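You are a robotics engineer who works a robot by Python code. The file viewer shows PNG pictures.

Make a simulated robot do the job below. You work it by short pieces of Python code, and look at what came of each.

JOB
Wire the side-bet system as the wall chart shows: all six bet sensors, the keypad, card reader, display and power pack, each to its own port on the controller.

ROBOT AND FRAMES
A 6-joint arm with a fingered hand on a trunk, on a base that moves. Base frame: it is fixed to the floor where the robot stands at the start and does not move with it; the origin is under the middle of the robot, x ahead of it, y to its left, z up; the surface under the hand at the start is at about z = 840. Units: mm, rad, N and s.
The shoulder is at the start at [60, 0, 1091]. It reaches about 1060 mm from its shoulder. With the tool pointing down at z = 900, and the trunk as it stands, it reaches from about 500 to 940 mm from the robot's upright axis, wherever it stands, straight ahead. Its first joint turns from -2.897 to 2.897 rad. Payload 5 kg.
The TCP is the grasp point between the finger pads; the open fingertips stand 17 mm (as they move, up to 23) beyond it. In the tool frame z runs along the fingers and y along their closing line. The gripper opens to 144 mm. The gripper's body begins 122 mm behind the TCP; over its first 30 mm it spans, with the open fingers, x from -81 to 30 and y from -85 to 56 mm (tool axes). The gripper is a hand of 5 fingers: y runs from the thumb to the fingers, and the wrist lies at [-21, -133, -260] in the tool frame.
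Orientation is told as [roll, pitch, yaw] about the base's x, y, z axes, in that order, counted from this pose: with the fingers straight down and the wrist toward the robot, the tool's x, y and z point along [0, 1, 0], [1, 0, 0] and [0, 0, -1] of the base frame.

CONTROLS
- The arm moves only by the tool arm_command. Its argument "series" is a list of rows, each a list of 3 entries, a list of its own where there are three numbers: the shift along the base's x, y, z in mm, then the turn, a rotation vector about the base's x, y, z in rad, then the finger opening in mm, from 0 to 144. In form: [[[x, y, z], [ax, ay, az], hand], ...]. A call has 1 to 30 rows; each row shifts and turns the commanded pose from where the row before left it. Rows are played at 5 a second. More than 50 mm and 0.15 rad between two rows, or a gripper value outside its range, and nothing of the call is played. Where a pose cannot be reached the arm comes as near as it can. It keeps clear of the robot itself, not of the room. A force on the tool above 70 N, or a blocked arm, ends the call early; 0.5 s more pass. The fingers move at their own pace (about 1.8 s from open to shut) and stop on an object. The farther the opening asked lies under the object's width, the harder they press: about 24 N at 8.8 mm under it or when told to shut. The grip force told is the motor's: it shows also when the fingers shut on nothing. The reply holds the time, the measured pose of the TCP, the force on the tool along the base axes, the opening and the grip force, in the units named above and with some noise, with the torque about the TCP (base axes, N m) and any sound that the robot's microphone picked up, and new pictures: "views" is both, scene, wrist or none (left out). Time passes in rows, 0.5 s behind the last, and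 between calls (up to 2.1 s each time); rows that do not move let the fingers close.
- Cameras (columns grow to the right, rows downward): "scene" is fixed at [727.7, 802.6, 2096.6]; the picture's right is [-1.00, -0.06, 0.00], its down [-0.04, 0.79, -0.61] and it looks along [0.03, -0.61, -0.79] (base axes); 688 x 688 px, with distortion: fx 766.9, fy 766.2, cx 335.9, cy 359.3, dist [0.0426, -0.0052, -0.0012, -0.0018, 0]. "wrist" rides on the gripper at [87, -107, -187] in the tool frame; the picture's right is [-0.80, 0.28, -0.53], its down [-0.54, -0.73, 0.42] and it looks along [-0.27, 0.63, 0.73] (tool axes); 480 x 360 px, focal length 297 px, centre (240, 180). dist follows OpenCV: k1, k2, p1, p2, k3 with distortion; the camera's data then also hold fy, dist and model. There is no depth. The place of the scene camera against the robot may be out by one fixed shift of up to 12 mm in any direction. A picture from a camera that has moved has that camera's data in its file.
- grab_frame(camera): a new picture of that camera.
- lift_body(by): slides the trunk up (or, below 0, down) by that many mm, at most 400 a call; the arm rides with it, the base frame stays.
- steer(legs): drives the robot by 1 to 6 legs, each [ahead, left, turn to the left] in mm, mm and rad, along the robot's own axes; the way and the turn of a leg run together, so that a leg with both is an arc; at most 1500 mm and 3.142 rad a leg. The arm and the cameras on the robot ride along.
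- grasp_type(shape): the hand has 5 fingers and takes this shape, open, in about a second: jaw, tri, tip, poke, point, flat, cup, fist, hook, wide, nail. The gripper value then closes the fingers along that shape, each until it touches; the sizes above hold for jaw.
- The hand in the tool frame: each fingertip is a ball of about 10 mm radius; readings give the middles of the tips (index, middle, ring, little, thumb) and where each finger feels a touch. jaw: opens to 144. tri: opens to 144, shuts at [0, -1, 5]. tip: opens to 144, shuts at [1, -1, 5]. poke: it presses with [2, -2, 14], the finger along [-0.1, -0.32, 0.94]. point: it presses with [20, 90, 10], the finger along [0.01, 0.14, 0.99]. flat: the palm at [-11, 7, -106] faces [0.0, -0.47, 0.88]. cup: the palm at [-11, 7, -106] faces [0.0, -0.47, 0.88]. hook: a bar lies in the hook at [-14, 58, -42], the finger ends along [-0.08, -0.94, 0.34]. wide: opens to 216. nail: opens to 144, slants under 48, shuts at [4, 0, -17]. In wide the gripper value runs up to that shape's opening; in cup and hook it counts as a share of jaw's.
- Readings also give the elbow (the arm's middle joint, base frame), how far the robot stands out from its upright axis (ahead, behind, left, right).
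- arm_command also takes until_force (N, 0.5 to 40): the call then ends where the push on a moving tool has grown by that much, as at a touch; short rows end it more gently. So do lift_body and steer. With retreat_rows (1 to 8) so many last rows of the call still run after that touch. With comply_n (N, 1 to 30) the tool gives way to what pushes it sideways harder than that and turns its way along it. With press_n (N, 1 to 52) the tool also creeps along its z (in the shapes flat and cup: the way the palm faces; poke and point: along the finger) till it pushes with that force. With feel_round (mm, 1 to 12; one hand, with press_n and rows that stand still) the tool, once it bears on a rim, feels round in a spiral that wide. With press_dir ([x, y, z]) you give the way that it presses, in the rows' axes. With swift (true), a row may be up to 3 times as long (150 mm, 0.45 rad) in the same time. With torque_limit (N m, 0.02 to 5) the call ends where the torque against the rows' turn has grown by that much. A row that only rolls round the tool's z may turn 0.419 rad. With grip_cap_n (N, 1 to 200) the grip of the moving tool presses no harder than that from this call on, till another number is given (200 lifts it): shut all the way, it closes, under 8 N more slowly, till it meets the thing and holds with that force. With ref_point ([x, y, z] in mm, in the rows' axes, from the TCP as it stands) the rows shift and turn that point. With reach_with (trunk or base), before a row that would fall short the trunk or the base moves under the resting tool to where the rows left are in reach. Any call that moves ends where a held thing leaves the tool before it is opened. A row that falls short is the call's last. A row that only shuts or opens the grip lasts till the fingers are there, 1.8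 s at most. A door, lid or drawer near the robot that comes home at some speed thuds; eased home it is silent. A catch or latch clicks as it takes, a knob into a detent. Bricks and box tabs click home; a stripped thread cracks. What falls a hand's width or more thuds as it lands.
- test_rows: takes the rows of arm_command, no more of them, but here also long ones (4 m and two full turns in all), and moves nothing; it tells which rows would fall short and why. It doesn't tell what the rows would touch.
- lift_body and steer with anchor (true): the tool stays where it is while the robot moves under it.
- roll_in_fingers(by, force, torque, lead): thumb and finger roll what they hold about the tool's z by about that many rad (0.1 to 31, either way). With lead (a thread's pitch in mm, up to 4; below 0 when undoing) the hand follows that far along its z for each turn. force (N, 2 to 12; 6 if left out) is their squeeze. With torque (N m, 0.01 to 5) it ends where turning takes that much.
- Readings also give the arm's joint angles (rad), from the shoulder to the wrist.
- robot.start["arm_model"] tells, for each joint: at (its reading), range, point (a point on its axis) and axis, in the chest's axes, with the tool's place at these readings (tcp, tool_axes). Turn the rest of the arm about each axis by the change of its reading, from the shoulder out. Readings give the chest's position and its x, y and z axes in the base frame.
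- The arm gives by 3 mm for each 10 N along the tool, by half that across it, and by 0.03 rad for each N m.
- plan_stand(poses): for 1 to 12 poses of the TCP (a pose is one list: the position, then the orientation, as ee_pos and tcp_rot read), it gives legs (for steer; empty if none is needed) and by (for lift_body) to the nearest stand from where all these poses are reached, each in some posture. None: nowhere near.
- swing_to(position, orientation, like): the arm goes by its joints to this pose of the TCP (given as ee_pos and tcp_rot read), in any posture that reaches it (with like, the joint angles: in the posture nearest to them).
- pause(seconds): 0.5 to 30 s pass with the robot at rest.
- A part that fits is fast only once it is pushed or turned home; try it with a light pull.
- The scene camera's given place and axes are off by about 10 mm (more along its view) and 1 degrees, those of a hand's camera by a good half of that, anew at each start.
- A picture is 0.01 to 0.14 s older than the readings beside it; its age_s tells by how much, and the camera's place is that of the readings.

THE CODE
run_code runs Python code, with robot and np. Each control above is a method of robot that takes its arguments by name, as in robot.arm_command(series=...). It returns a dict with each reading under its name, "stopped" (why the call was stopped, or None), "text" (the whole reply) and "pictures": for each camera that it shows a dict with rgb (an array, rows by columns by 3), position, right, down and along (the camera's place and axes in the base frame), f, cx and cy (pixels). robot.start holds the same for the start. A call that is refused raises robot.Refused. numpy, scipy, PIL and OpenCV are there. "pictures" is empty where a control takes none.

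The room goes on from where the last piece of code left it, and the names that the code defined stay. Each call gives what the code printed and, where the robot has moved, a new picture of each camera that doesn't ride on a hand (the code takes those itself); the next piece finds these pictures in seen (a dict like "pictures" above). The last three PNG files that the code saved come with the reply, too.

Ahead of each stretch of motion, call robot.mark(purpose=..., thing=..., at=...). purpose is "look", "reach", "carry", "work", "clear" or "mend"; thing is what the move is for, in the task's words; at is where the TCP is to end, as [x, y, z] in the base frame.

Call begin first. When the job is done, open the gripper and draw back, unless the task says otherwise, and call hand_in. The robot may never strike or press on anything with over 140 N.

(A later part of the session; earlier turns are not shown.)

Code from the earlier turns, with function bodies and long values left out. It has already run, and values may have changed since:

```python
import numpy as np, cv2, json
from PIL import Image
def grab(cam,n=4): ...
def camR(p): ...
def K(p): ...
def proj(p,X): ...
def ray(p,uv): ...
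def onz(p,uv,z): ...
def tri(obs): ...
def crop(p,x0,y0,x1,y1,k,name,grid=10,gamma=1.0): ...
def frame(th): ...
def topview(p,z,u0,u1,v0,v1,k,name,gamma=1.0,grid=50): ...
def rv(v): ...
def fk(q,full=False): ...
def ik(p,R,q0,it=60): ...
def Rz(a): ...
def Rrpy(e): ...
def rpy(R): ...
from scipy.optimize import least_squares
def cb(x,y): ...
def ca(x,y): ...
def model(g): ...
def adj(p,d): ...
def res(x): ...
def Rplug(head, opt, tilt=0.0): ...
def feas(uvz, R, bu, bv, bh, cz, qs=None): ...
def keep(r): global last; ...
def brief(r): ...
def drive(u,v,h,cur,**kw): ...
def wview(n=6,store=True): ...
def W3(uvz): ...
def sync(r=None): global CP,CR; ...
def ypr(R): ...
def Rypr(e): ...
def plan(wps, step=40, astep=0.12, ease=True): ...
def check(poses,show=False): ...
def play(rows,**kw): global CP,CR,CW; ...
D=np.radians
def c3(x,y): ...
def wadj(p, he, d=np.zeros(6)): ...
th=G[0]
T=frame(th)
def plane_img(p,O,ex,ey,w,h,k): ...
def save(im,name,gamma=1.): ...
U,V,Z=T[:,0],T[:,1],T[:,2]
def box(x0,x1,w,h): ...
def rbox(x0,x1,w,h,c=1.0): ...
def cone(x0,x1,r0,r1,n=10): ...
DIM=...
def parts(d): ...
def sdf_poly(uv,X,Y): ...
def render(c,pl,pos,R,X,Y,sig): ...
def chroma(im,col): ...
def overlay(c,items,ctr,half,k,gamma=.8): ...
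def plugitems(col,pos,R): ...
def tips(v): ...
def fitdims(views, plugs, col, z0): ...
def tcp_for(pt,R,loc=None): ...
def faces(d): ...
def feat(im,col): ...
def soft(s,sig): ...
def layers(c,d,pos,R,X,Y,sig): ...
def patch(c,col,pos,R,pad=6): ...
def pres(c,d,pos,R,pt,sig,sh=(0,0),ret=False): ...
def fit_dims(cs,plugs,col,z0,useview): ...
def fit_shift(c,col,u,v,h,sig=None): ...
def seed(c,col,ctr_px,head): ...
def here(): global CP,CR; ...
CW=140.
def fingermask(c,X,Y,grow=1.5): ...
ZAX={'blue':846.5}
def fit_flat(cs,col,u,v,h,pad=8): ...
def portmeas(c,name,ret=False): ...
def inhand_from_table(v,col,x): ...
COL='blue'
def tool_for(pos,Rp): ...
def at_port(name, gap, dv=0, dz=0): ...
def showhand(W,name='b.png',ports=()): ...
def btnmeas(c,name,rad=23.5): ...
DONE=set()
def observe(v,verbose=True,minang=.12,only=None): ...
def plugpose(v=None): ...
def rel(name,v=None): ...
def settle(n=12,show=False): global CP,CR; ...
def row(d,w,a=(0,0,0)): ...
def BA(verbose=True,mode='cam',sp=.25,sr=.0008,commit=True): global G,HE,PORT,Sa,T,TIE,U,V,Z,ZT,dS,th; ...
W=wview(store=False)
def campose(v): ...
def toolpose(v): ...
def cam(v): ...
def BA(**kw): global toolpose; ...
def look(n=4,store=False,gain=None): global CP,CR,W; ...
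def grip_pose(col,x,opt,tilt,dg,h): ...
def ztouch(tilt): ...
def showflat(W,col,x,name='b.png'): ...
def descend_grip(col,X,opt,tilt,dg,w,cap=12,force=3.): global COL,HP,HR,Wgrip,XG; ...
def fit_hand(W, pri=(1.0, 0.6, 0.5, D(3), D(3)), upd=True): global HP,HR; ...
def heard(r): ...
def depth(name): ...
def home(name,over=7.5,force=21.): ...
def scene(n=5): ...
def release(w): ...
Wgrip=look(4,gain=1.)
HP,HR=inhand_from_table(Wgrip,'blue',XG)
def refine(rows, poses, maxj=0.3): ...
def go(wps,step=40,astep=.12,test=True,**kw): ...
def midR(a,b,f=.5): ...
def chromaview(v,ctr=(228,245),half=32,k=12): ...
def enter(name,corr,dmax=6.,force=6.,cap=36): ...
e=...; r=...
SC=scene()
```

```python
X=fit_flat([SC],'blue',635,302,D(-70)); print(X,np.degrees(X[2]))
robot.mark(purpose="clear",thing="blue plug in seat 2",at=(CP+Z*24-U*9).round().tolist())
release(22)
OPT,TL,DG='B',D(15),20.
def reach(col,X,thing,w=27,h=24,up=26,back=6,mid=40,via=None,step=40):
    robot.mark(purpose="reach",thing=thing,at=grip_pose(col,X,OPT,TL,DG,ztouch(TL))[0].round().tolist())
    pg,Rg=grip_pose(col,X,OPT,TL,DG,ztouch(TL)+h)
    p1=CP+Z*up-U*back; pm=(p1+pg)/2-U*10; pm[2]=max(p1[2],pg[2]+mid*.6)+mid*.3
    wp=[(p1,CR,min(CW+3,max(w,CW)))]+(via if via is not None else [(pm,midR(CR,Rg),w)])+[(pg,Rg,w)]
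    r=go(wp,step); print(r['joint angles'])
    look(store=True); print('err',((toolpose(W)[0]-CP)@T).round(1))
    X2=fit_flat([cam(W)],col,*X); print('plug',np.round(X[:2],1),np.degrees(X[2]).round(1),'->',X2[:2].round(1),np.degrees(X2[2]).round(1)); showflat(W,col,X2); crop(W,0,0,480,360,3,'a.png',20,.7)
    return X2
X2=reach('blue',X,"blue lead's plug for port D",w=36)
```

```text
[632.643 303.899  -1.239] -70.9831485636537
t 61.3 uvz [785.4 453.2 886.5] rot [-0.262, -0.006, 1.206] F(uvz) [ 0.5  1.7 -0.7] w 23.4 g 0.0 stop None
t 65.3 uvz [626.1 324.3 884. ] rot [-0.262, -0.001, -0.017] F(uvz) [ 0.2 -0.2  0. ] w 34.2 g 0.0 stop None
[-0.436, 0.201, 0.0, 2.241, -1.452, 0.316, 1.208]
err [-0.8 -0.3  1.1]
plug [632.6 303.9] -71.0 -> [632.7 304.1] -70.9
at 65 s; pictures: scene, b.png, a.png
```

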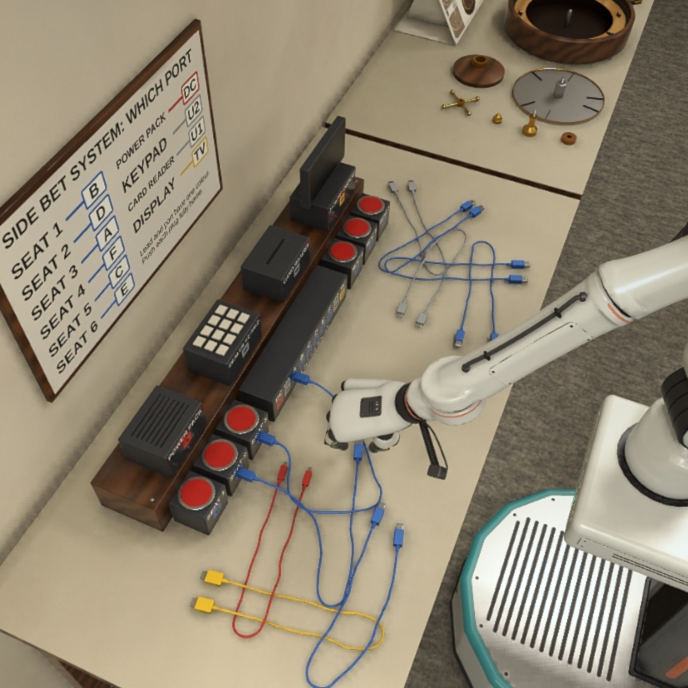

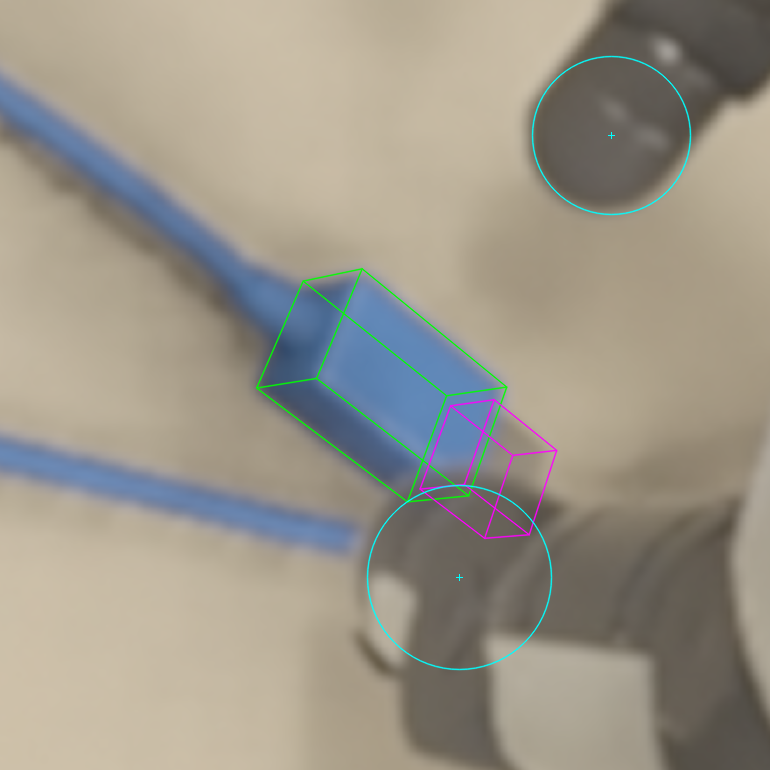

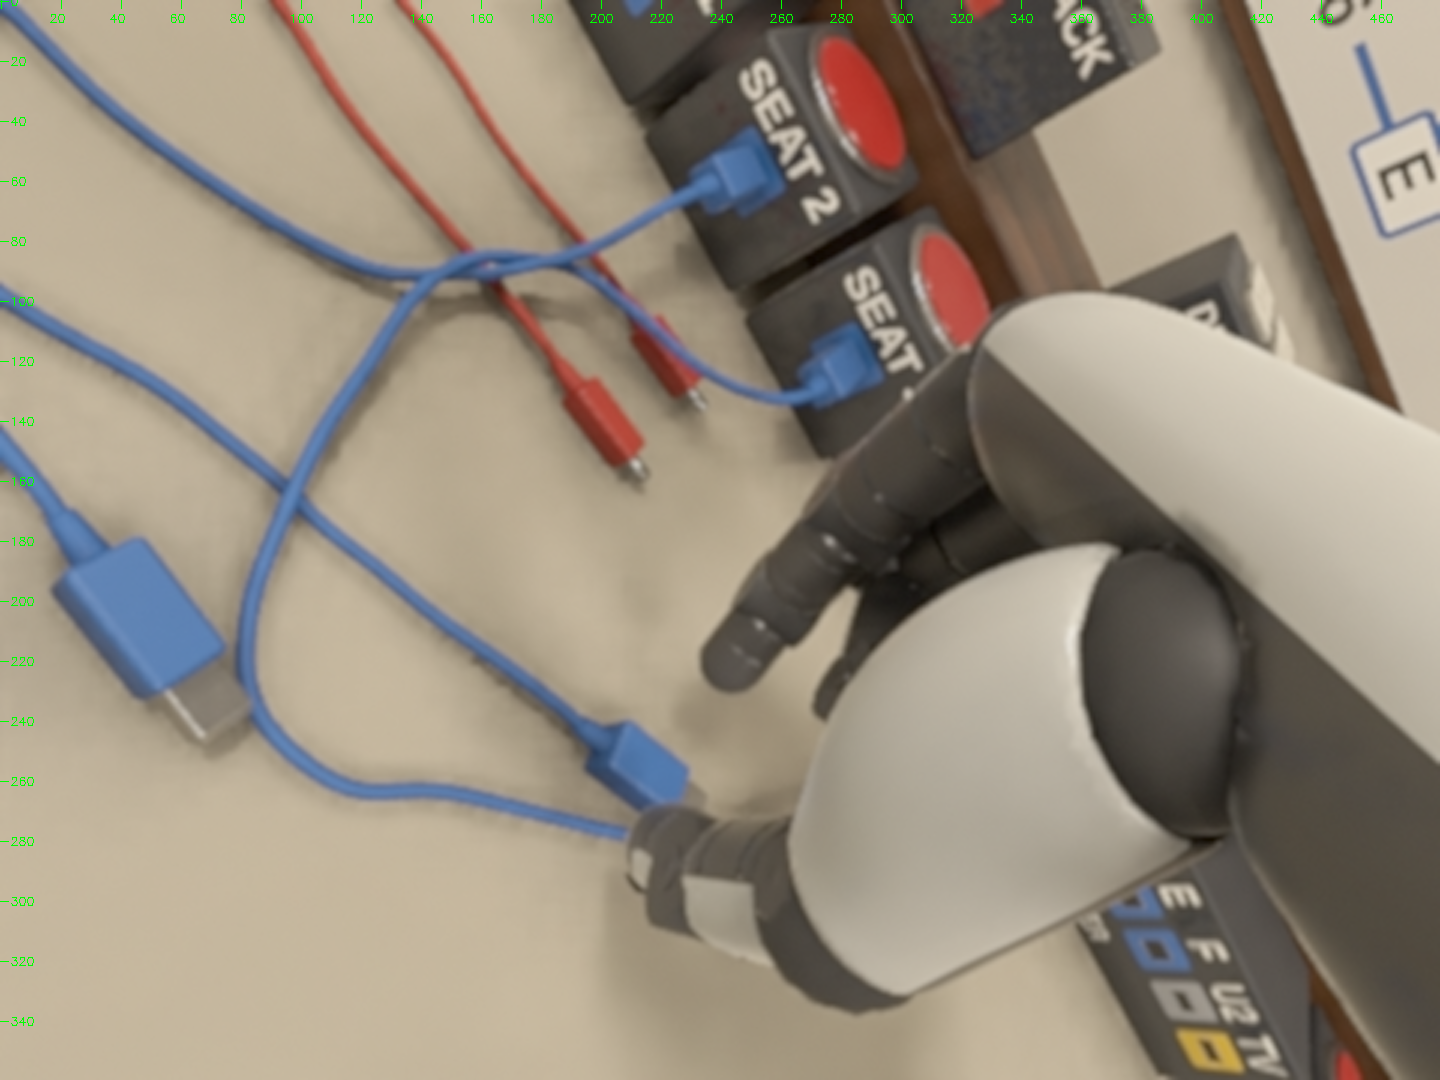

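```python
r=descend_grip('blue',X2,OPT,TL,DG,37,cap=16); print(r['text'].split('\n')[11:14]); showhand(W);
```

```text
t 69.1 uvz [627.4 326.2 858.5] rot [-0.264, 0.001, -0.023] F(uvz) [-0.   0.1  1.9] w 6.6 g 16.4 stop None
[[0.9, 6.7, 7.2], None, None, None, [0.3, -9.7, 4.7]] [[1.7, 12.8, 6.3], [-0.7, -18.1, 4.8]]
plug [634.018 305.263] -67.54409327328362 pinch z 854.8 HP [-17.443   0.517  18.181] yaw in hand 3.5
['joint angles: [-0.442, 0.258, 0.0, 2.243, -1.651, 0.319, 1.421]', 'elbow: [293.0, 112.4, 1423.5]', "joints allow a turn about the tool's z of: [3.491, -0.175]"]
at 69 s; pictures: scene, b.png
```

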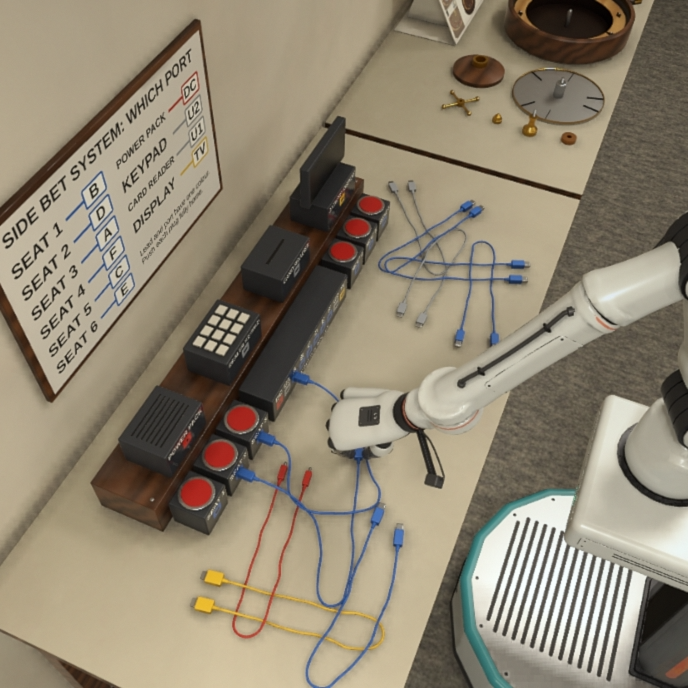

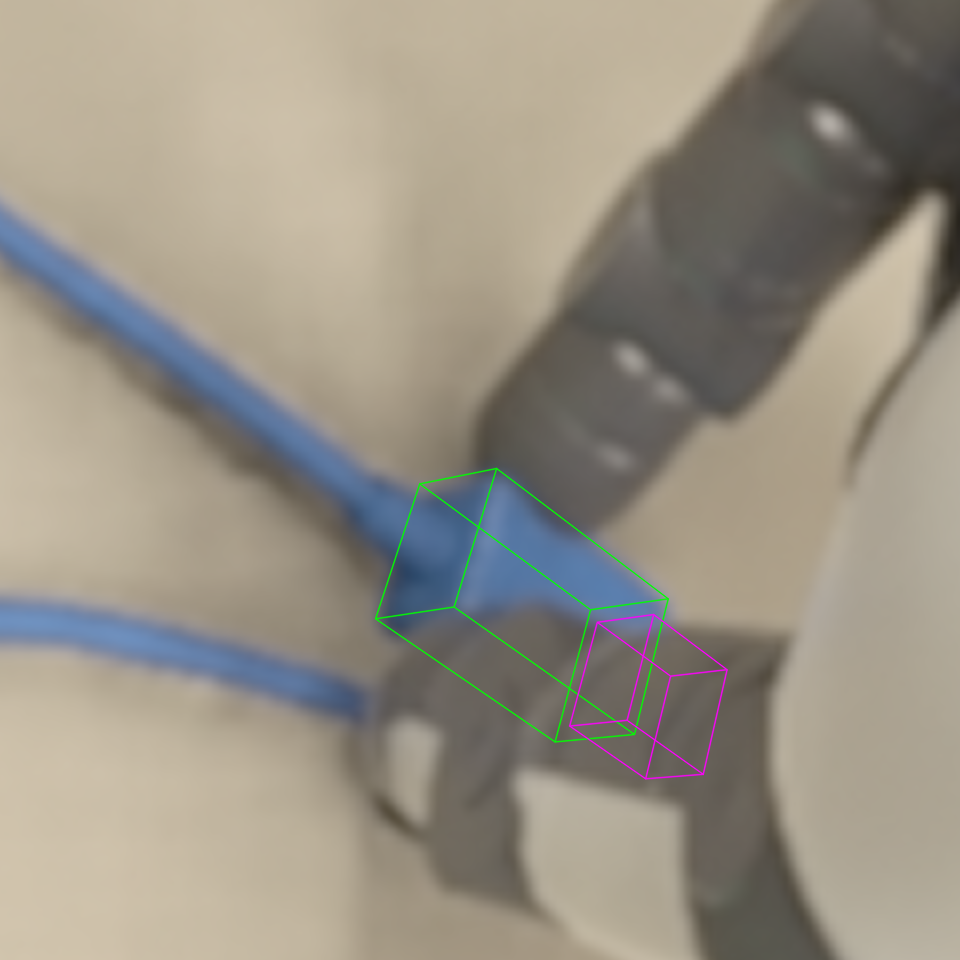

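```python
def chroma_shift(W):
    # how far the held plug has moved in the picture since the grasp (pixels), at its rear and front
    c0,c1=cam(Wgrip),cam(W); p,R=toolpose(Wgrip); d=DIM[COL]; out=[]
    a=chroma(c0['f32'],COL).astype(np.float32); b=chroma(c1['f32'],COL).astype(np.float32)
    X,Y=np.meshgrid(np.arange(480),np.arange(360)); fm=fingermask(c0,X,Y)|fingermask(c1,X,Y)
    for x0,x1 in((-d['L']-12,-d['L']+5),(-12,1)):
        q=proj(c0,(box(x0,x1,d['W'],d['H'])@HR.T+HP)@R.T+p); ok=(sdf_poly(q,X,Y)<3)&~fm
        if ok.sum()<60: out.append(None); continue
        xs,ys=X[ok].astype(np.float32),Y[ok].astype(np.float32)
        from scipy.ndimage import map_coordinates as mc
        def res(s):
            A=np.c_[mc(b,[ys+s[1],xs+s[0]],order=1),np.ones(len(xs))]; k=np.linalg.lstsq(A,a[ok],rcond=None)[0]; return np.r_[(A@k-a[ok])/a[ok].std(),s*.05]
        out.append(least_squares(res,[.1,.1],diff_step=None,x_scale=1.).x.round(1))
    return out
def carry(name,thing,via=None,lift=22,mid=40,gap=5,step=32,app=28,dz=8):
    robot.mark(purpose="carry",thing=thing,at=at_port(name,-12)[0].round().tolist())
    pe,Re=at_port(name,gap); pm,Rm=at_port(name,app,dz=dz)
    if via is None:
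        q=(CP+pm)/2-U*10; q[2]=max(CP[2]+mid+12,pm[2]+6); via=[(q,midR(CR,Re),0)]
    r=go([(CP+Z*lift,CR,0)]+via+[(pm,Rm,0),(pe,Re,0)],step); print(r.get('touch'),r['joint angles'])
    look(store=True); print('err',((toolpose(W)[0]-CP)@T).round(1)); e=rel(name,W); print('shift px rear, front',chroma_shift(W))
    Image.fromarray(np.hstack([chromaview(Wgrip,k=8),chromaview(W,k=8)])).save('b.png'); crop(W,0,0,480,360,3,'a.png',20,.7)
    return e
e=carry('D',"blue lead's plug to port D")
```

```text
CHECK 8.871162551273744e-05 0.6199241770144746
[[-0.44  0.22  2.24 -1.51  0.33  1.27]
 [-0.43  0.19  2.24 -1.4   0.31  1.14]
 [-0.37  0.17  2.24 -1.29  0.22  0.98]
 [-0.34  0.16  2.25 -1.21  0.17  0.86]
 [-0.31  0.15  2.25 -1.05  0.13  0.68]
 [-0.28  0.15  2.24 -0.73  0.09  0.32]
 [-0.26  0.15  2.24 -0.22  0.07 -0.22]
 [-0.23  0.15  2.24  0.35  0.08 -0.84]
 [-0.2   0.15  2.23  0.7   0.11 -1.25]
 [-0.18  0.15  2.22  0.87  0.15 -1.48]
 [-0.12  0.16  2.21  1.    0.24 -1.75]
 [-0.07  0.18  2.18  1.02  0.33 -1.9 ]
 [ 0.01  0.22  2.13  0.98  0.48 -2.09]
 [ 0.08  0.27  2.06  0.9   0.63 -2.24]
 [ 0.15  0.33  1.97  0.8   0.8  -2.38]
 [ 0.2   0.41  1.86  0.69  0.95 -2.51]
 [ 0.24  0.49  1.75  0.59  1.09 -2.61]
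 [ 0.26  0.56  1.66  0.52  1.17 -2.67]
 [ 0.27  0.61  1.58  0.5   1.2  -2.67]
 [ 0.26  0.66  1.53  0.49  1.21 -2.66]]
would fall short: row 8 (row 8: the arm can't take that pose from this posture; short by 4.0 mm and 0.017 rad; another posture of the arm reaches the last pose; with reach_with the robot looks for a place from which the rows are in reach)
fingertips at the last pose, as now bent (base frame): [[764.0, -133.0, 879.0], [749.0, -146.0, 960.0], [765.0, -158.0, 976.0], [777.0, -163.0, 989.0], [752.0, -162.0, 880.0]]
Traceback (most recent call last):
  File "code52", line 25, in <module>
    e=carry('D',"blue lead's plug to port D")
  File "code52", line 21, in carry
    r=go([(CP+Z*lift,CR,0)]+via+[(pm,Rm,0),(pe,Re,0)],step); print(r.get('touch'),r['joint angles'])
  File "code46", line 16, in go
    print('CHECK',w,j); check(poses,True); print(robot.test_rows(series=rows[:30])['text']); raise RuntimeError('path')
                                                                                             ^^^^^^^^^^^^^^^^^^^^^^^^^^
RuntimeError: path
at 69 s; pictures: scene
```

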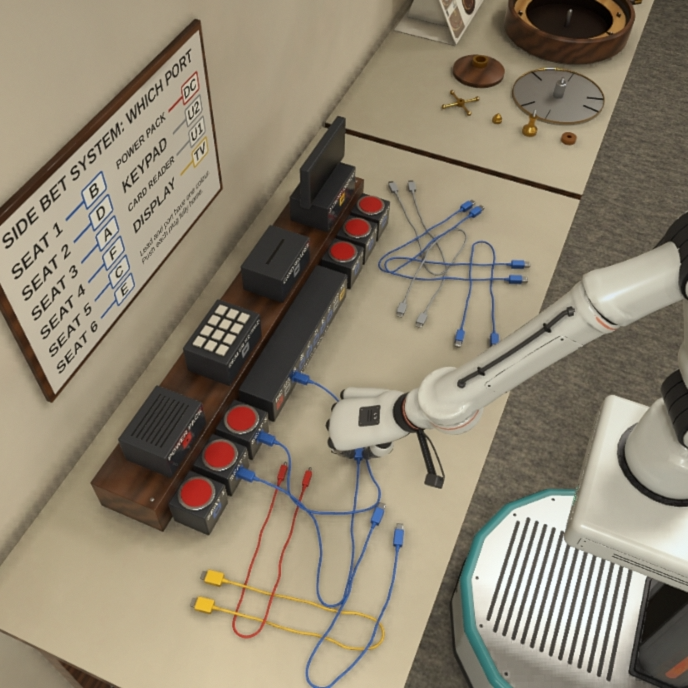

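```python
def best_via(pre,q,Rm,w,post,step,lim=.3):
    best=None
    for du,dz,dp in[(0,0,0),(20,10,0),(20,10,6),(30,25,6),(30,25,12),(40,40,12),(0,0,-8),(-20,0,-12),(40,40,20)]:
        e=ypr(Rm); Rv=Rz(th)@rv([0,D(dp),0])@Rz(-th)@Rm
        wp=pre+[(q+U*du+Z*dz,Rv,w)]+post; rows,poses=plan(wp,step); er,j,qe=check(poses)
        if er<3e-3 and (best is None or j<best[0]): best=(j,wp,(du,dz,dp),qe)
        if best and best[0]<lim: break
    if best is None: raise RuntimeError('no via')
    print('via',best[2],'jump',round(best[0],2),'end q',best[3].round(2)); return best[1]
def carry(name,thing,via=None,lift=22,mid=40,gap=5,step=32,app=28,dz=8,show=True):
    robot.mark(purpose="carry",thing=thing,at=at_port(name,-12)[0].round().tolist())
    pe,Re=at_port(name,gap); pm,Rm=at_port(name,app,dz=dz)
    pre=[(CP+Z*lift,CR,0)]; post=[(pm,Rm,0),(pe,Re,0)]
    if via is None:
        q=(CP+pm)/2-U*10; q[2]=max(CP[2]+mid+12,pm[2]+6); wp=best_via(pre,q,midR(CR,Re),0,post,step,.36)
    else: wp=pre+via+post
    r=go(wp,step); print(r.get('touch'),r['joint angles'])
    look(store=True); print('err',((toolpose(W)[0]-CP)@T).round(1)); e=rel(name,W); print('shift px rear, front',chroma_shift(W))
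    Image.fromarray(np.hstack([chromaview(Wgrip,k=8),chromaview(W,k=8)])).save('b.png'); crop(W,0,0,480,360,3,'a.png',20,.7)
    return e
e=carry('D',"blue lead's plug to port D")
```

```text
via (40, 40, 20) jump 0.82 end q [ 0.26  0.66  0.    1.53  0.49  1.21 -2.66]
t 73.9 uvz [760.7 127.  885.4] rot [-0.26, 0.001, 1.151] F(uvz) [-0.1  0.1  0.1] w 6.6 g 15.7 stop None
[[0.6, 5.7, 5.9], None, None, None, [0.5, -10.5, 5.9]] [0.26, 0.656, 0.0, 1.524, 0.489, 1.215, -2.655]
err [ 0.2 -1.9 -0.8]
tip-port uvz [-4.83 -2.   -0.94] roll,pitch,yaw [ 0.04  0.18 -0.21]
shift px rear, front [array([ 0.5, -0.2]), array([-1. , -0.7])]
at 74 s; pictures: scene, b.png, a.png
```

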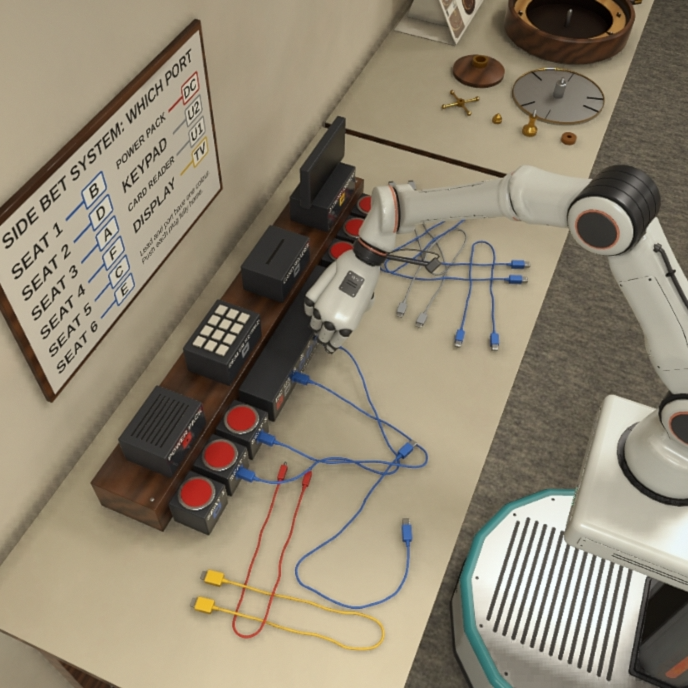

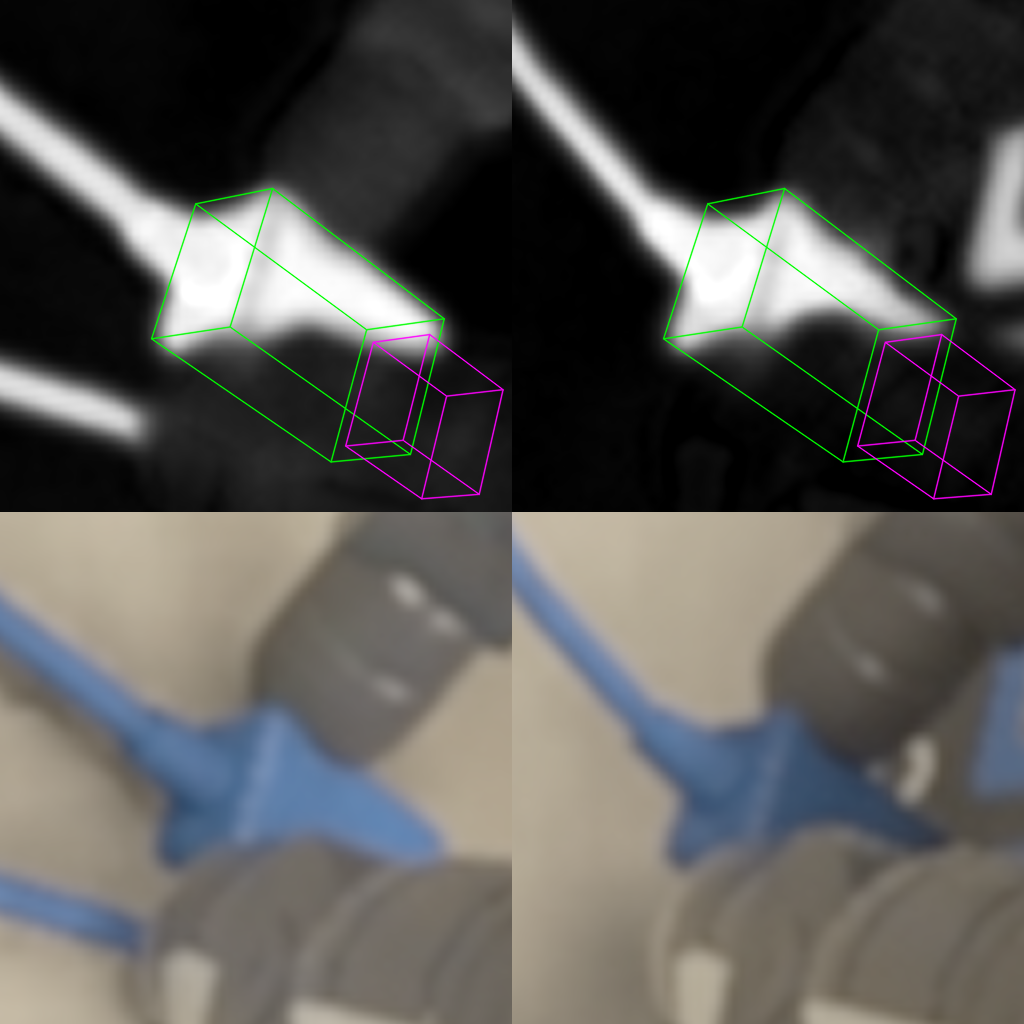

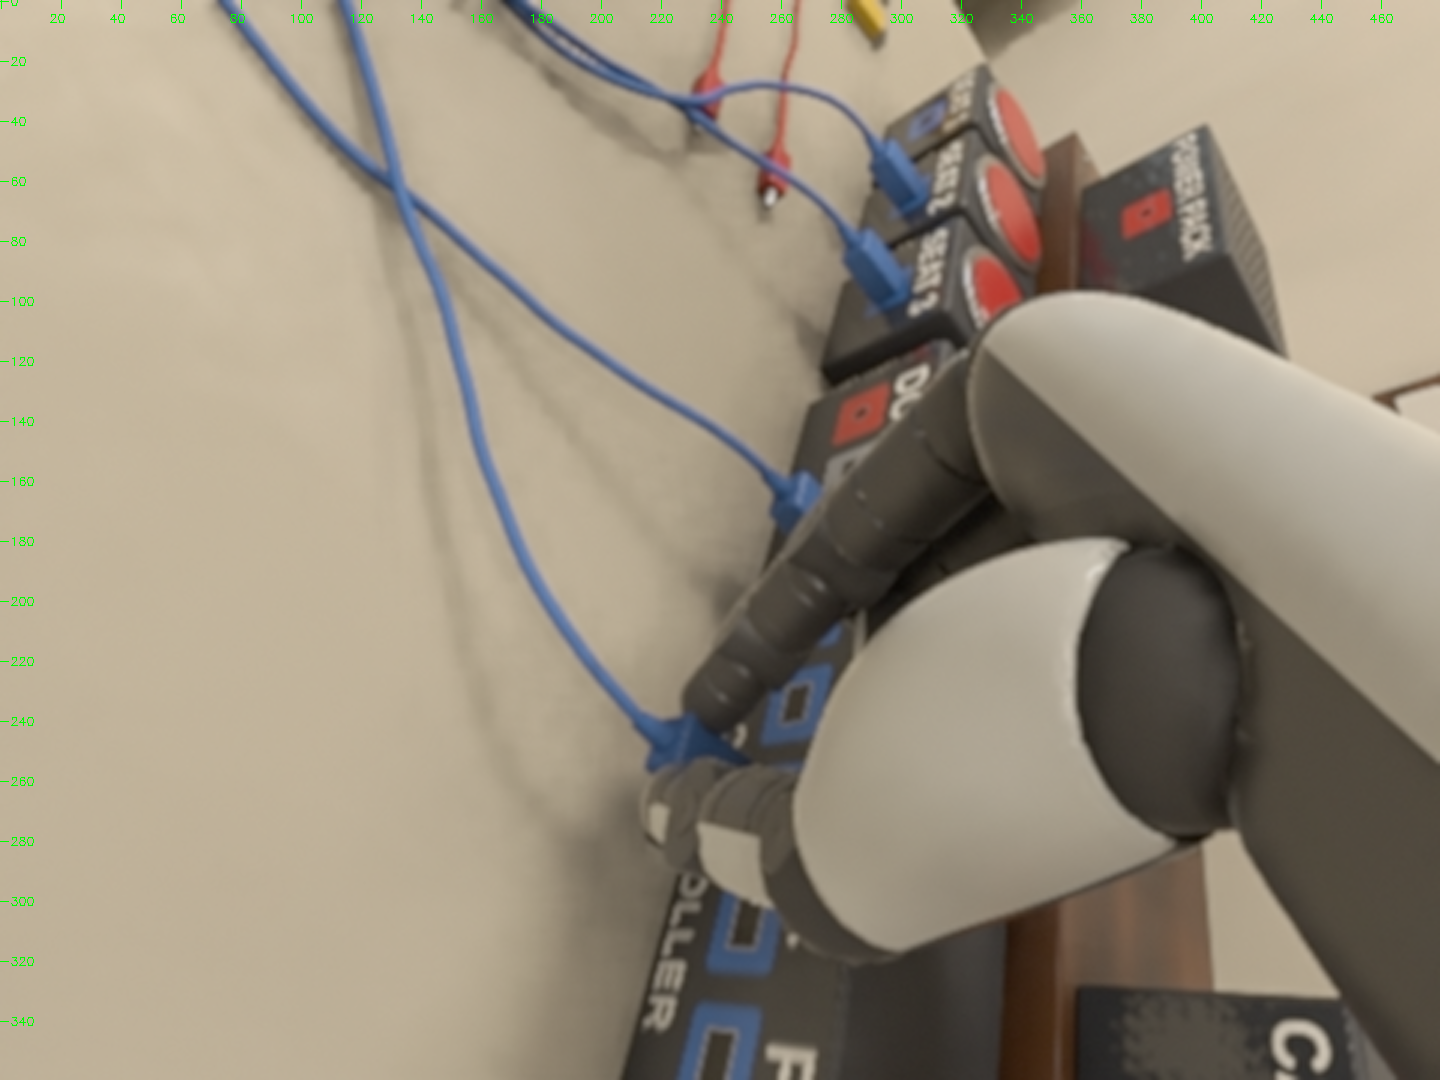

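```python
_fm=fingermask
def portmeas_free(c,k):
    global fingermask
    fingermask=lambda c,X,Y,grow=0: np.zeros(X.shape,bool)
    try: return portmeas(c,k)
    finally: fingermask=_fm
c=cam(W); observe(W)
it=[('loop',np.array([PORT[k]+a*V*hw+b*Z*hh for a,b in((-1,-1),(1,-1),(1,1),(-1,1))]),(255,255,0)) for k in('C','E','F','DC') for hw,hh in((12.75,12),(6.3,4.3))]
Image.fromarray(np.hstack([overlay(c,it,proj(c,PORT[k]),30,9,.6) for k in('C','E','DC')])).save('c.png')
```

```text
b2 [ 0.3  0.3 26.3] 0.08 | S1 [-1.1  0.6  2.5] 0.05 | b1 [-0.2 -0.3 25.5] 0.06 | PP [-0.4  0.1  2.5] 0.04
at 74 s; pictures: c.png
```

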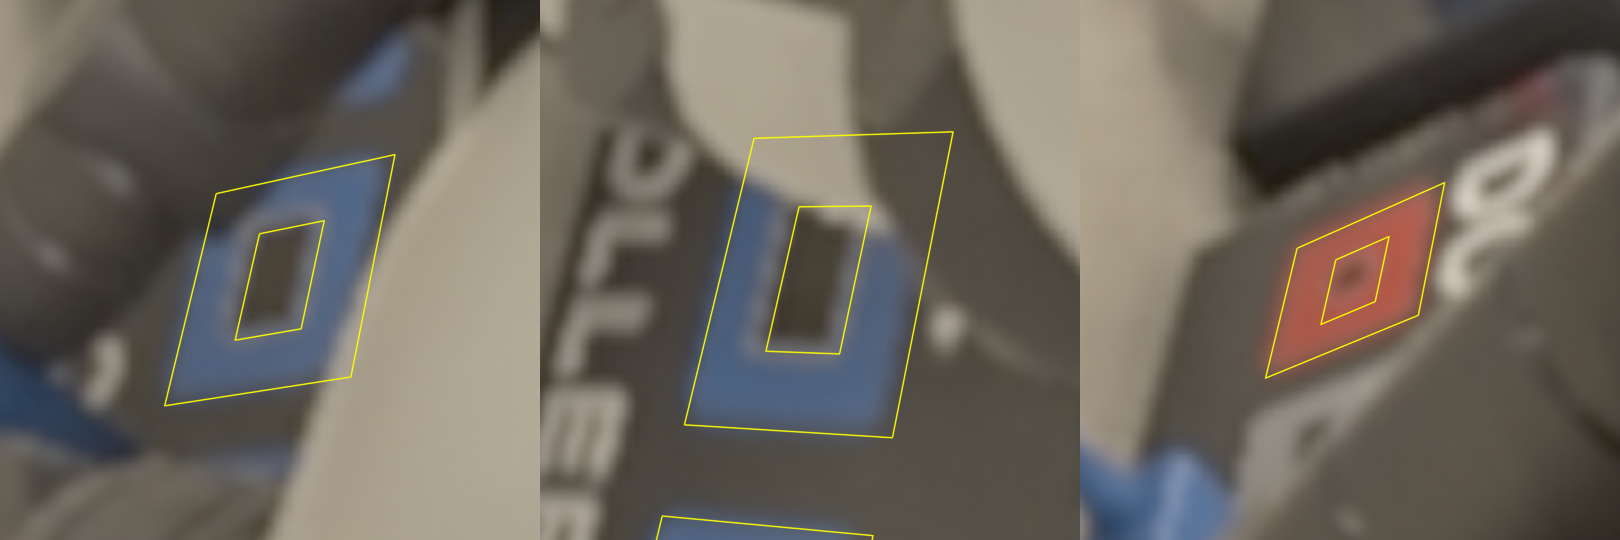

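```python
def plug_in(name,corr,thing,**kw):
    robot.mark(purpose="work",thing=thing,at=at_port(name,-DIM[COL]['tl'])[0].round().tolist())
    r,e=enter(name,corr,**kw)
    if not r['stopped'] and e[0]>2.5:
        r,e=home(name)
        if heard(r): DONE.add(name)
    showhand(W,ports=[name]); return r,e
r,e=plug_in('D',(2.0,.4),"push blue plug into port D",cap=22)
SC=scene(); topview(SC,846,420,900,100,750,2.4,'a.png');  crop(SC,270,410,450,660,6,'c.png',20);
```

```text
t 75.6 uvz [771.2 129.5 886.7] rot [-0.257, 0.002, 1.162] F(uvz) [-3.9 -0.3  1.2] w 4.9 g 22.4 stop None
depth [ 5.   0.4 -0. ] []
t 77.1 uvz [779.8 130.6 887.4] rot [-0.253, 0.001, 1.164] F(uvz) [-17.4   1.3   6.4] w 5.3 g 21.9 stop None
depth [13.9  2.3  0.8] ['heard: snap']
at 77 s; pictures: scene, b.png, a.png, c.png
```

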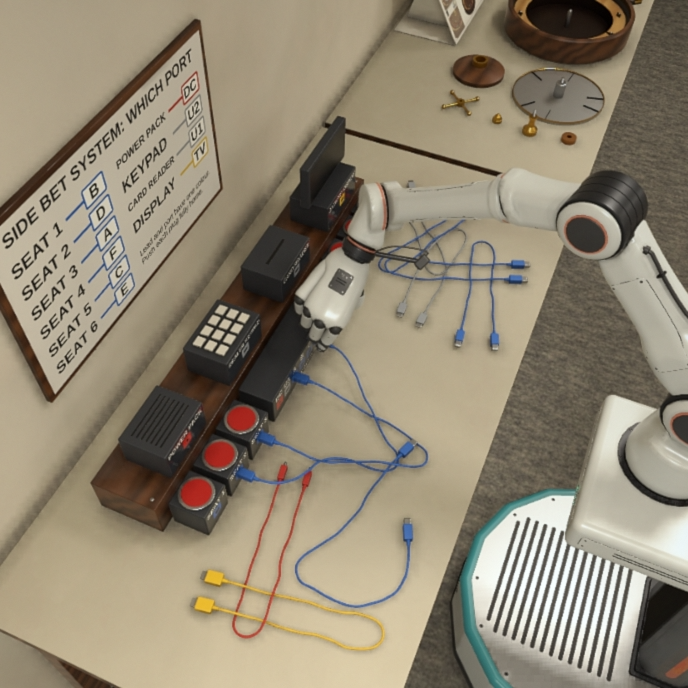

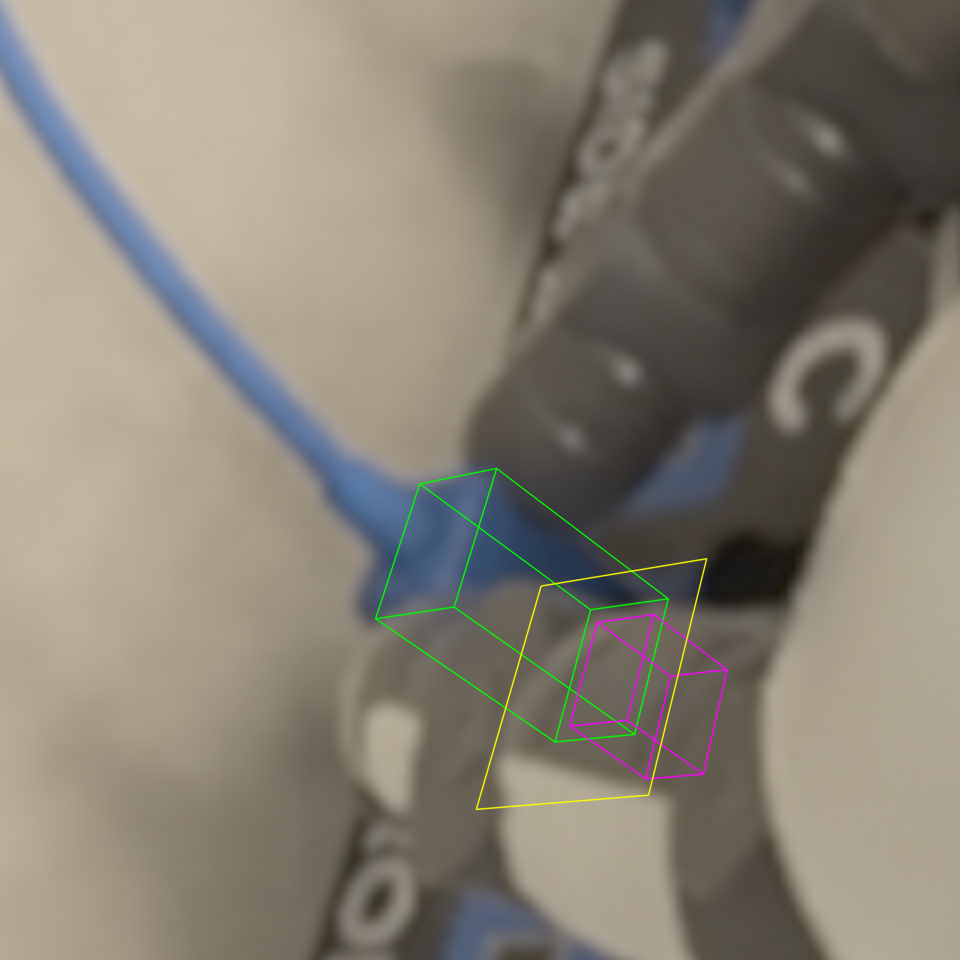

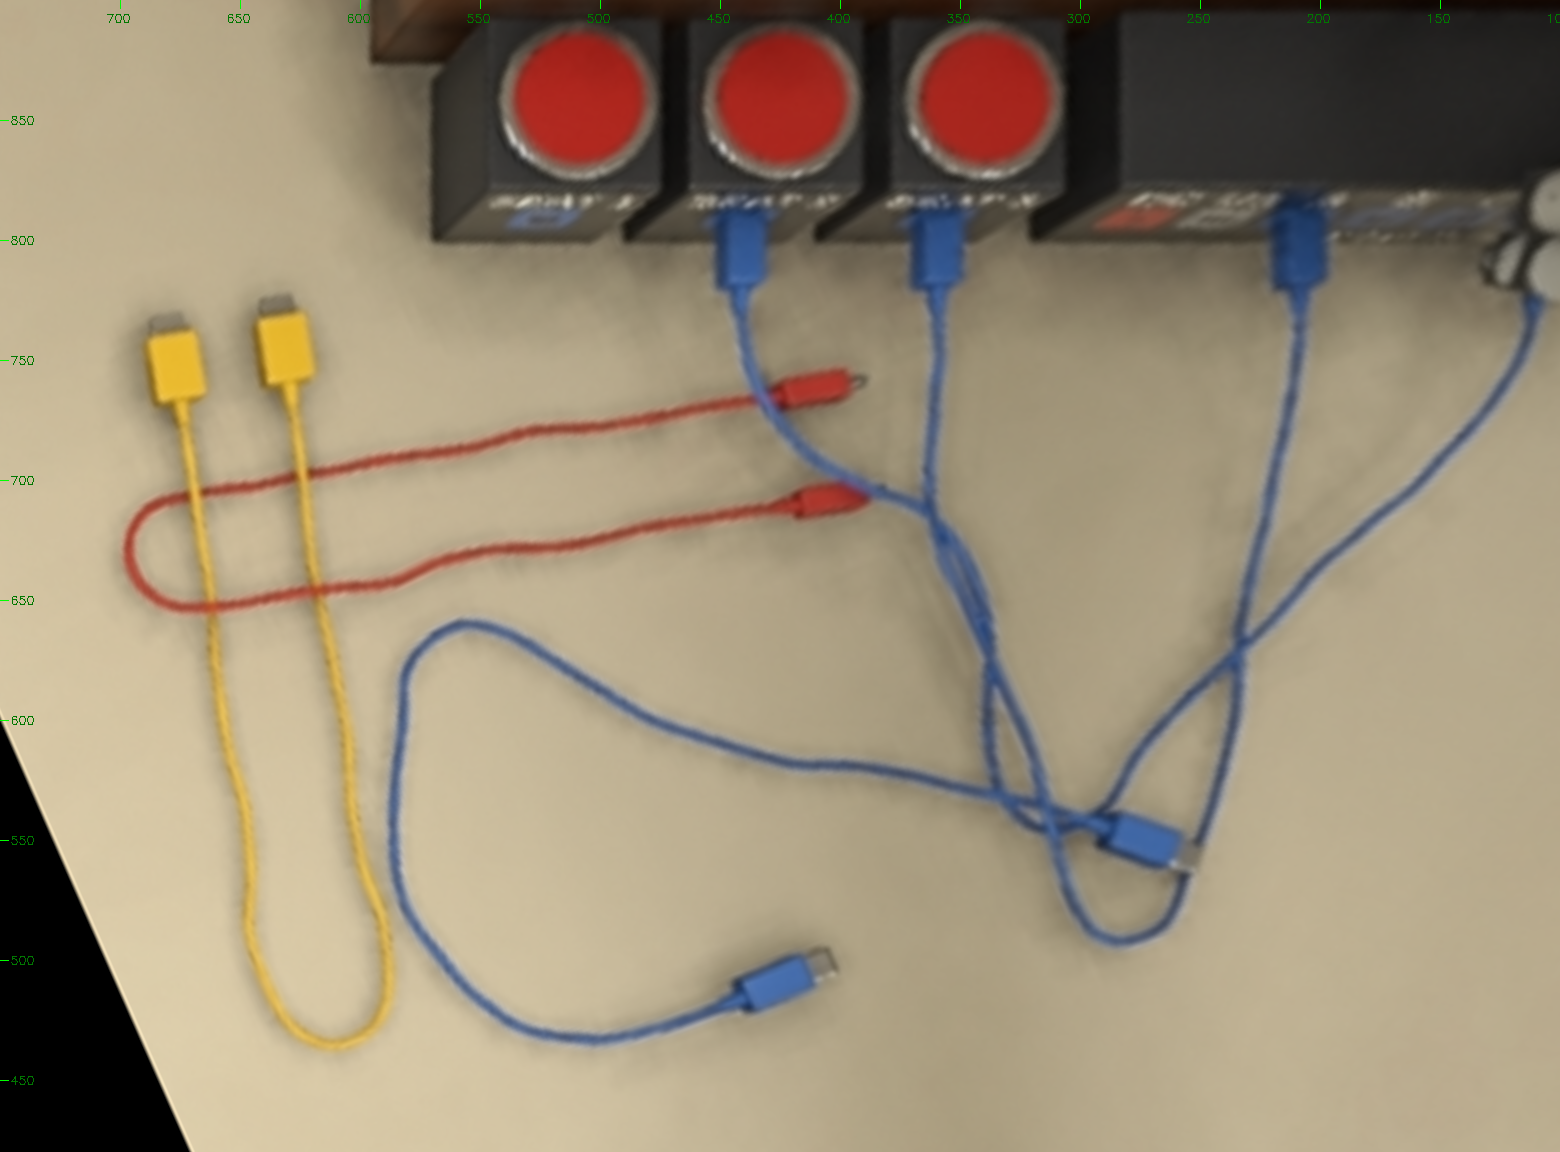

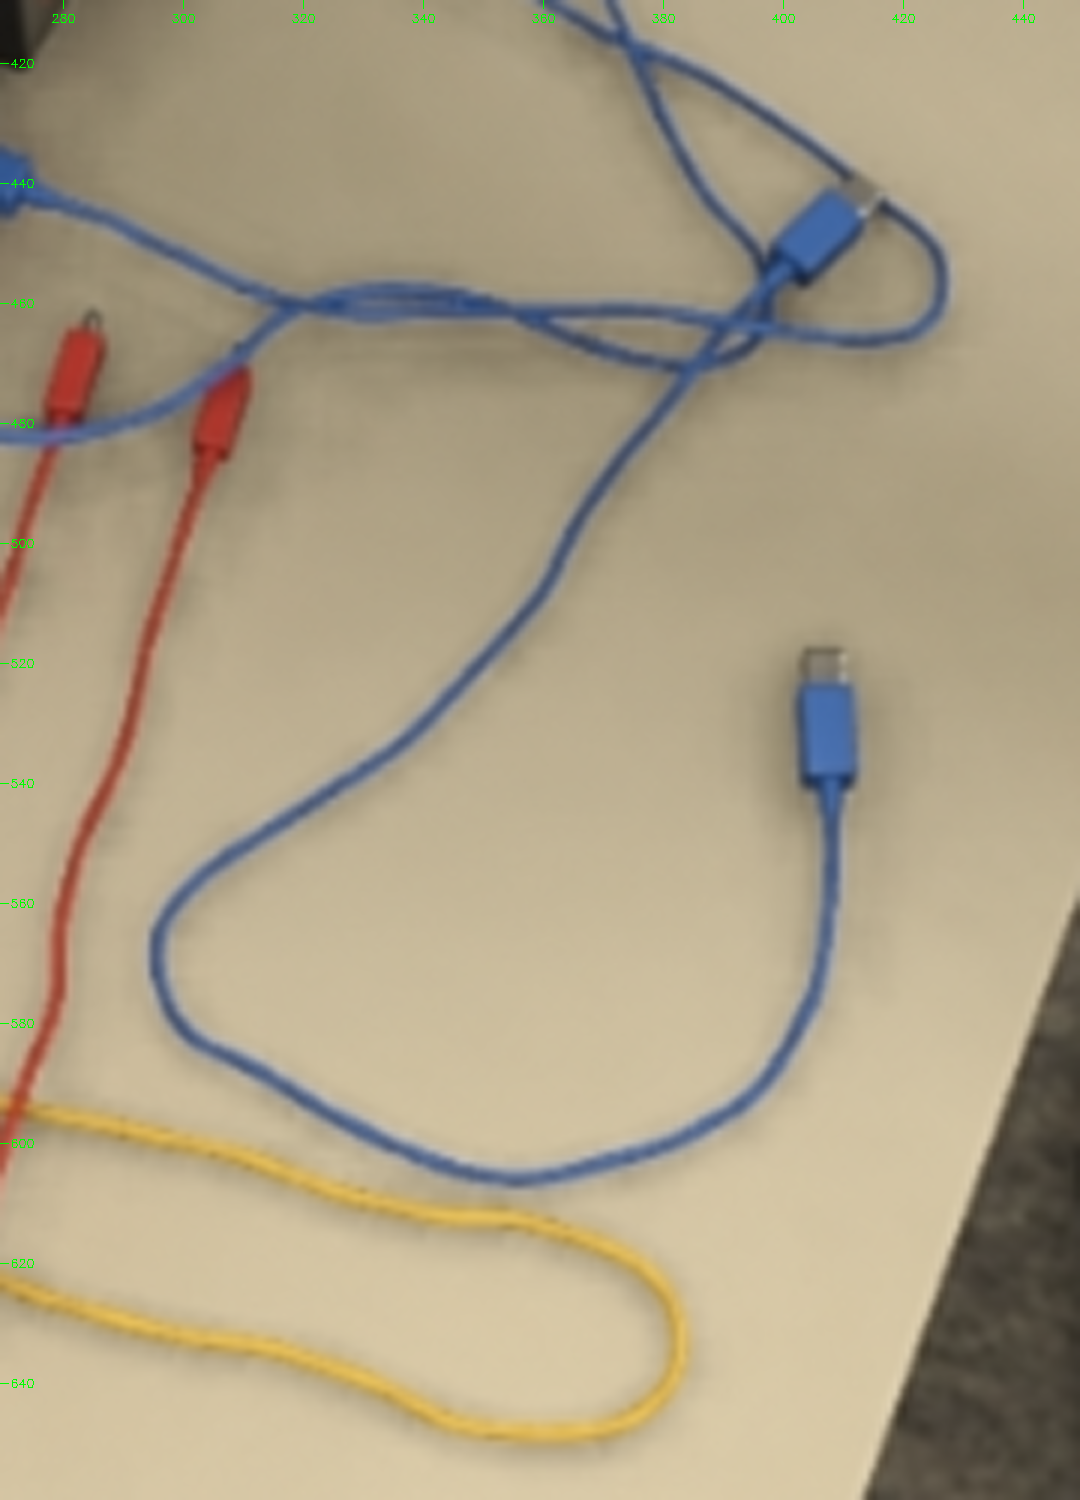

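```python
X=fit_flat([SC],'blue',543,261,D(-110)); print(X,np.degrees(X[2]))
robot.mark(purpose="clear",thing="blue plug in port D",at=(CP+Z*24-U*9).round().tolist())
release(22)
OPT,TL,DG='B',D(12),19.
def reach(col,X,thing,w=27,h=24,up=26,back=6,mid=40,via=None,step=40,dry=False):
    robot.mark(purpose="reach",thing=thing,at=grip_pose(col,X,OPT,TL,DG,ztouch(TL))[0].round().tolist())
    pg,Rg=grip_pose(col,X,OPT,TL,DG,ztouch(TL)+h)
    p1=CP+Z*up-U*back; pm=(p1+pg)/2-U*10; pm[2]=max(p1[2],pg[2]+mid*.6)+mid*.3
    pre=[(p1,CR,min(CW+3,max(w,CW)))]; post=[(pg,Rg,w)]
    wp=pre+via+post if via is not None else best_via(pre,pm,midR(CR,Rg),w,post,step,.4)
    if dry: return check(refine(*plan(wp,step))[1],True)
    r=go(wp,step); print(r['joint angles'])
    look(store=True); print('err',((toolpose(W)[0]-CP)@T).round(1))
    X2=fit_flat([cam(W)],col,*X); print('plug',np.round(X[:2],1),np.degrees(X[2]).round(1),'->',X2[:2].round(1),np.degrees(X2[2]).round(1)); showflat(W,col,X2); crop(W,0,0,480,360,3,'a.png',20,.7)
    return X2
print(reach('blue',X,"blue lead's plug for port B",h=32,dry=True))
```

```text
[545.21  263.525  -1.909] -109.39943153971663
t 78.6 uvz [780.1 130.8 886.2] rot [-0.26, 0.002, 1.16] F(uvz) [ 0.1  0.  -0.8] w 22.9 g 0.1 stop None
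via (30, 25, 12) jump 0.33 end q [-0.57  0.12  0.    2.31 -1.28  0.84  1.45]
[[ 0.25  0.67  1.45  0.45  1.26 -2.62]
 [ 0.25  0.63  1.48  0.44  1.26 -2.6 ]
 [ 0.24  0.58  1.54  0.45  1.21 -2.52]
 [ 0.21  0.52  1.6   0.46  1.13 -2.4 ]
 [ 0.18  0.46  1.67  0.46  1.03 -2.22]
 [ 0.14  0.41  1.72  0.44  0.93 -2.02]
 [ 0.1   0.36  1.77  0.39  0.85 -1.78]
 [ 0.06  0.32  1.82  0.32  0.77 -1.53]
 [ 0.02  0.28  1.86  0.25  0.71 -1.28]
 [-0.02  0.24  1.91  0.17  0.65 -1.05]
 [-0.06  0.21  1.96  0.08  0.6  -0.83]
 [-0.09  0.17  2.01 -0.03  0.55 -0.59]
 [-0.14  0.14  2.07 -0.17  0.51 -0.32]
 [-0.16  0.12  2.09 -0.26  0.49 -0.16]
 [-0.18  0.11  2.12 -0.36  0.48 -0.01]
 [-0.21  0.1   2.15 -0.46  0.48  0.16]
 [-0.24  0.08  2.17 -0.57  0.48  0.33]
 [-0.27  0.08  2.2  -0.69  0.49  0.5 ]
 [-0.3   0.07  2.22 -0.79  0.51  0.66]
 [-0.37  0.06  2.26 -0.99  0.58  0.95]
 [-0.45  0.07  2.29 -1.14  0.67  1.19]
 [-0.53  0.1   2.31 -1.24  0.78  1.37]
 [-0.57  0.12  2.31 -1.28  0.84  1.45]]
(np.float64(6.638573546236439e-05), np.float64(0.2915263102957646), array([-0.573,  0.121,  0.   ,  2.315, -1.279,  0.844,  1.452]))
at 79 s; pictures: scene
```

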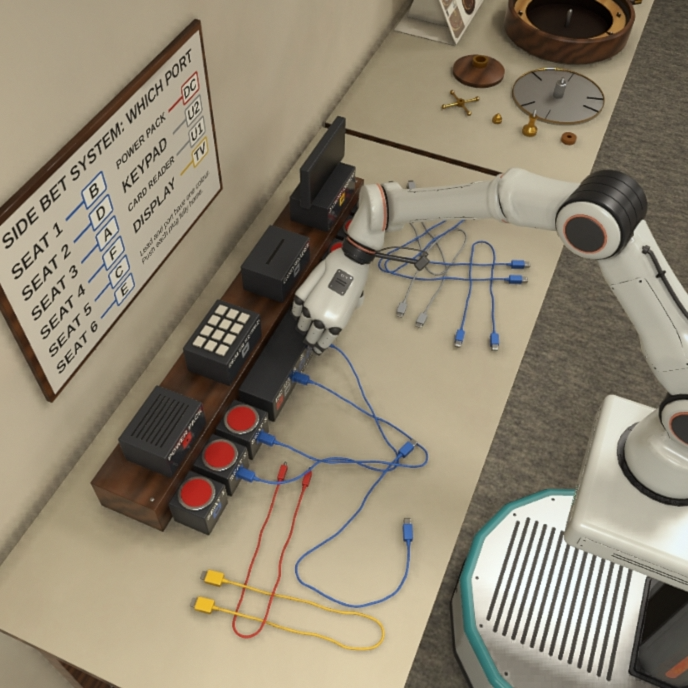

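```python
X2=reach('blue',X,"blue lead's plug for port B",h=32)
def fit6(cs,col,X,z=None,pri=(3.,D(15),D(10))):
    d=DIM[col]; z=z or ZAX[col]
    def pose(x): R=Rz(th+x[2])@rv([0,x[4],0])@rv([x[5],0,0]); return W3([x[0],x[1],x[3]]),R
    x=np.r_[X[:3],z,0,0]
    for it in range(2):
        pts=[patch(c,col,*pose(x),4) for c in cs]
        s=least_squares(lambda x:np.r_[np.concatenate([pres(c,d,*pose(x),pt,1.0 if 'dist' in c else 1.45) for c,pt in zip(cs,pts)]),.15*(x[3]-z)/pri[0],.15*x[4]/pri[2],.15*x[5]/pri[1]],x,x_scale=[1,1,.03,1,.03,.05],loss='soft_l1',f_scale=.1); x=s.x
    print('6dof u,v',x[:2].round(1),'z',x[3].round(1),'head,pitch,roll',np.degrees(x[[2,4,5]]).round(1)); return x,pose(x)
x6,(pos,R)=fit6([cam(W),SC],'blue',X2)
Image.fromarray(np.hstack([overlay(cam(W),plugitems('blue',pos,R),proj(cam(W),pos),50,8),overlay(SC,plugitems('blue',pos,R),proj(SC,pos),25,16)])).save('b.png')
```

```text
via (30, 25, 12) jump 0.33 end q [-0.57  0.12  0.    2.31 -1.28  0.84  1.45]
t 83.8 uvz [551.2 283.3 891.7] rot [-0.211, -0.001, -0.695] F(uvz) [1.4 0.2 0.5] w 26.1 g 0.0 stop None
[-0.576, 0.122, 0.0, 2.314, -1.281, 0.848, 1.456]
err [-1.6  0.9  0.9]
plug [545.2 263.5] -109.4 -> [545.1 262.7] -109.9
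6dof u,v [545.2 262.7] z 846.8 head,pitch,roll [-109.4    0.5    0.8]
at 84 s; pictures: scene, a.png, b.png
```

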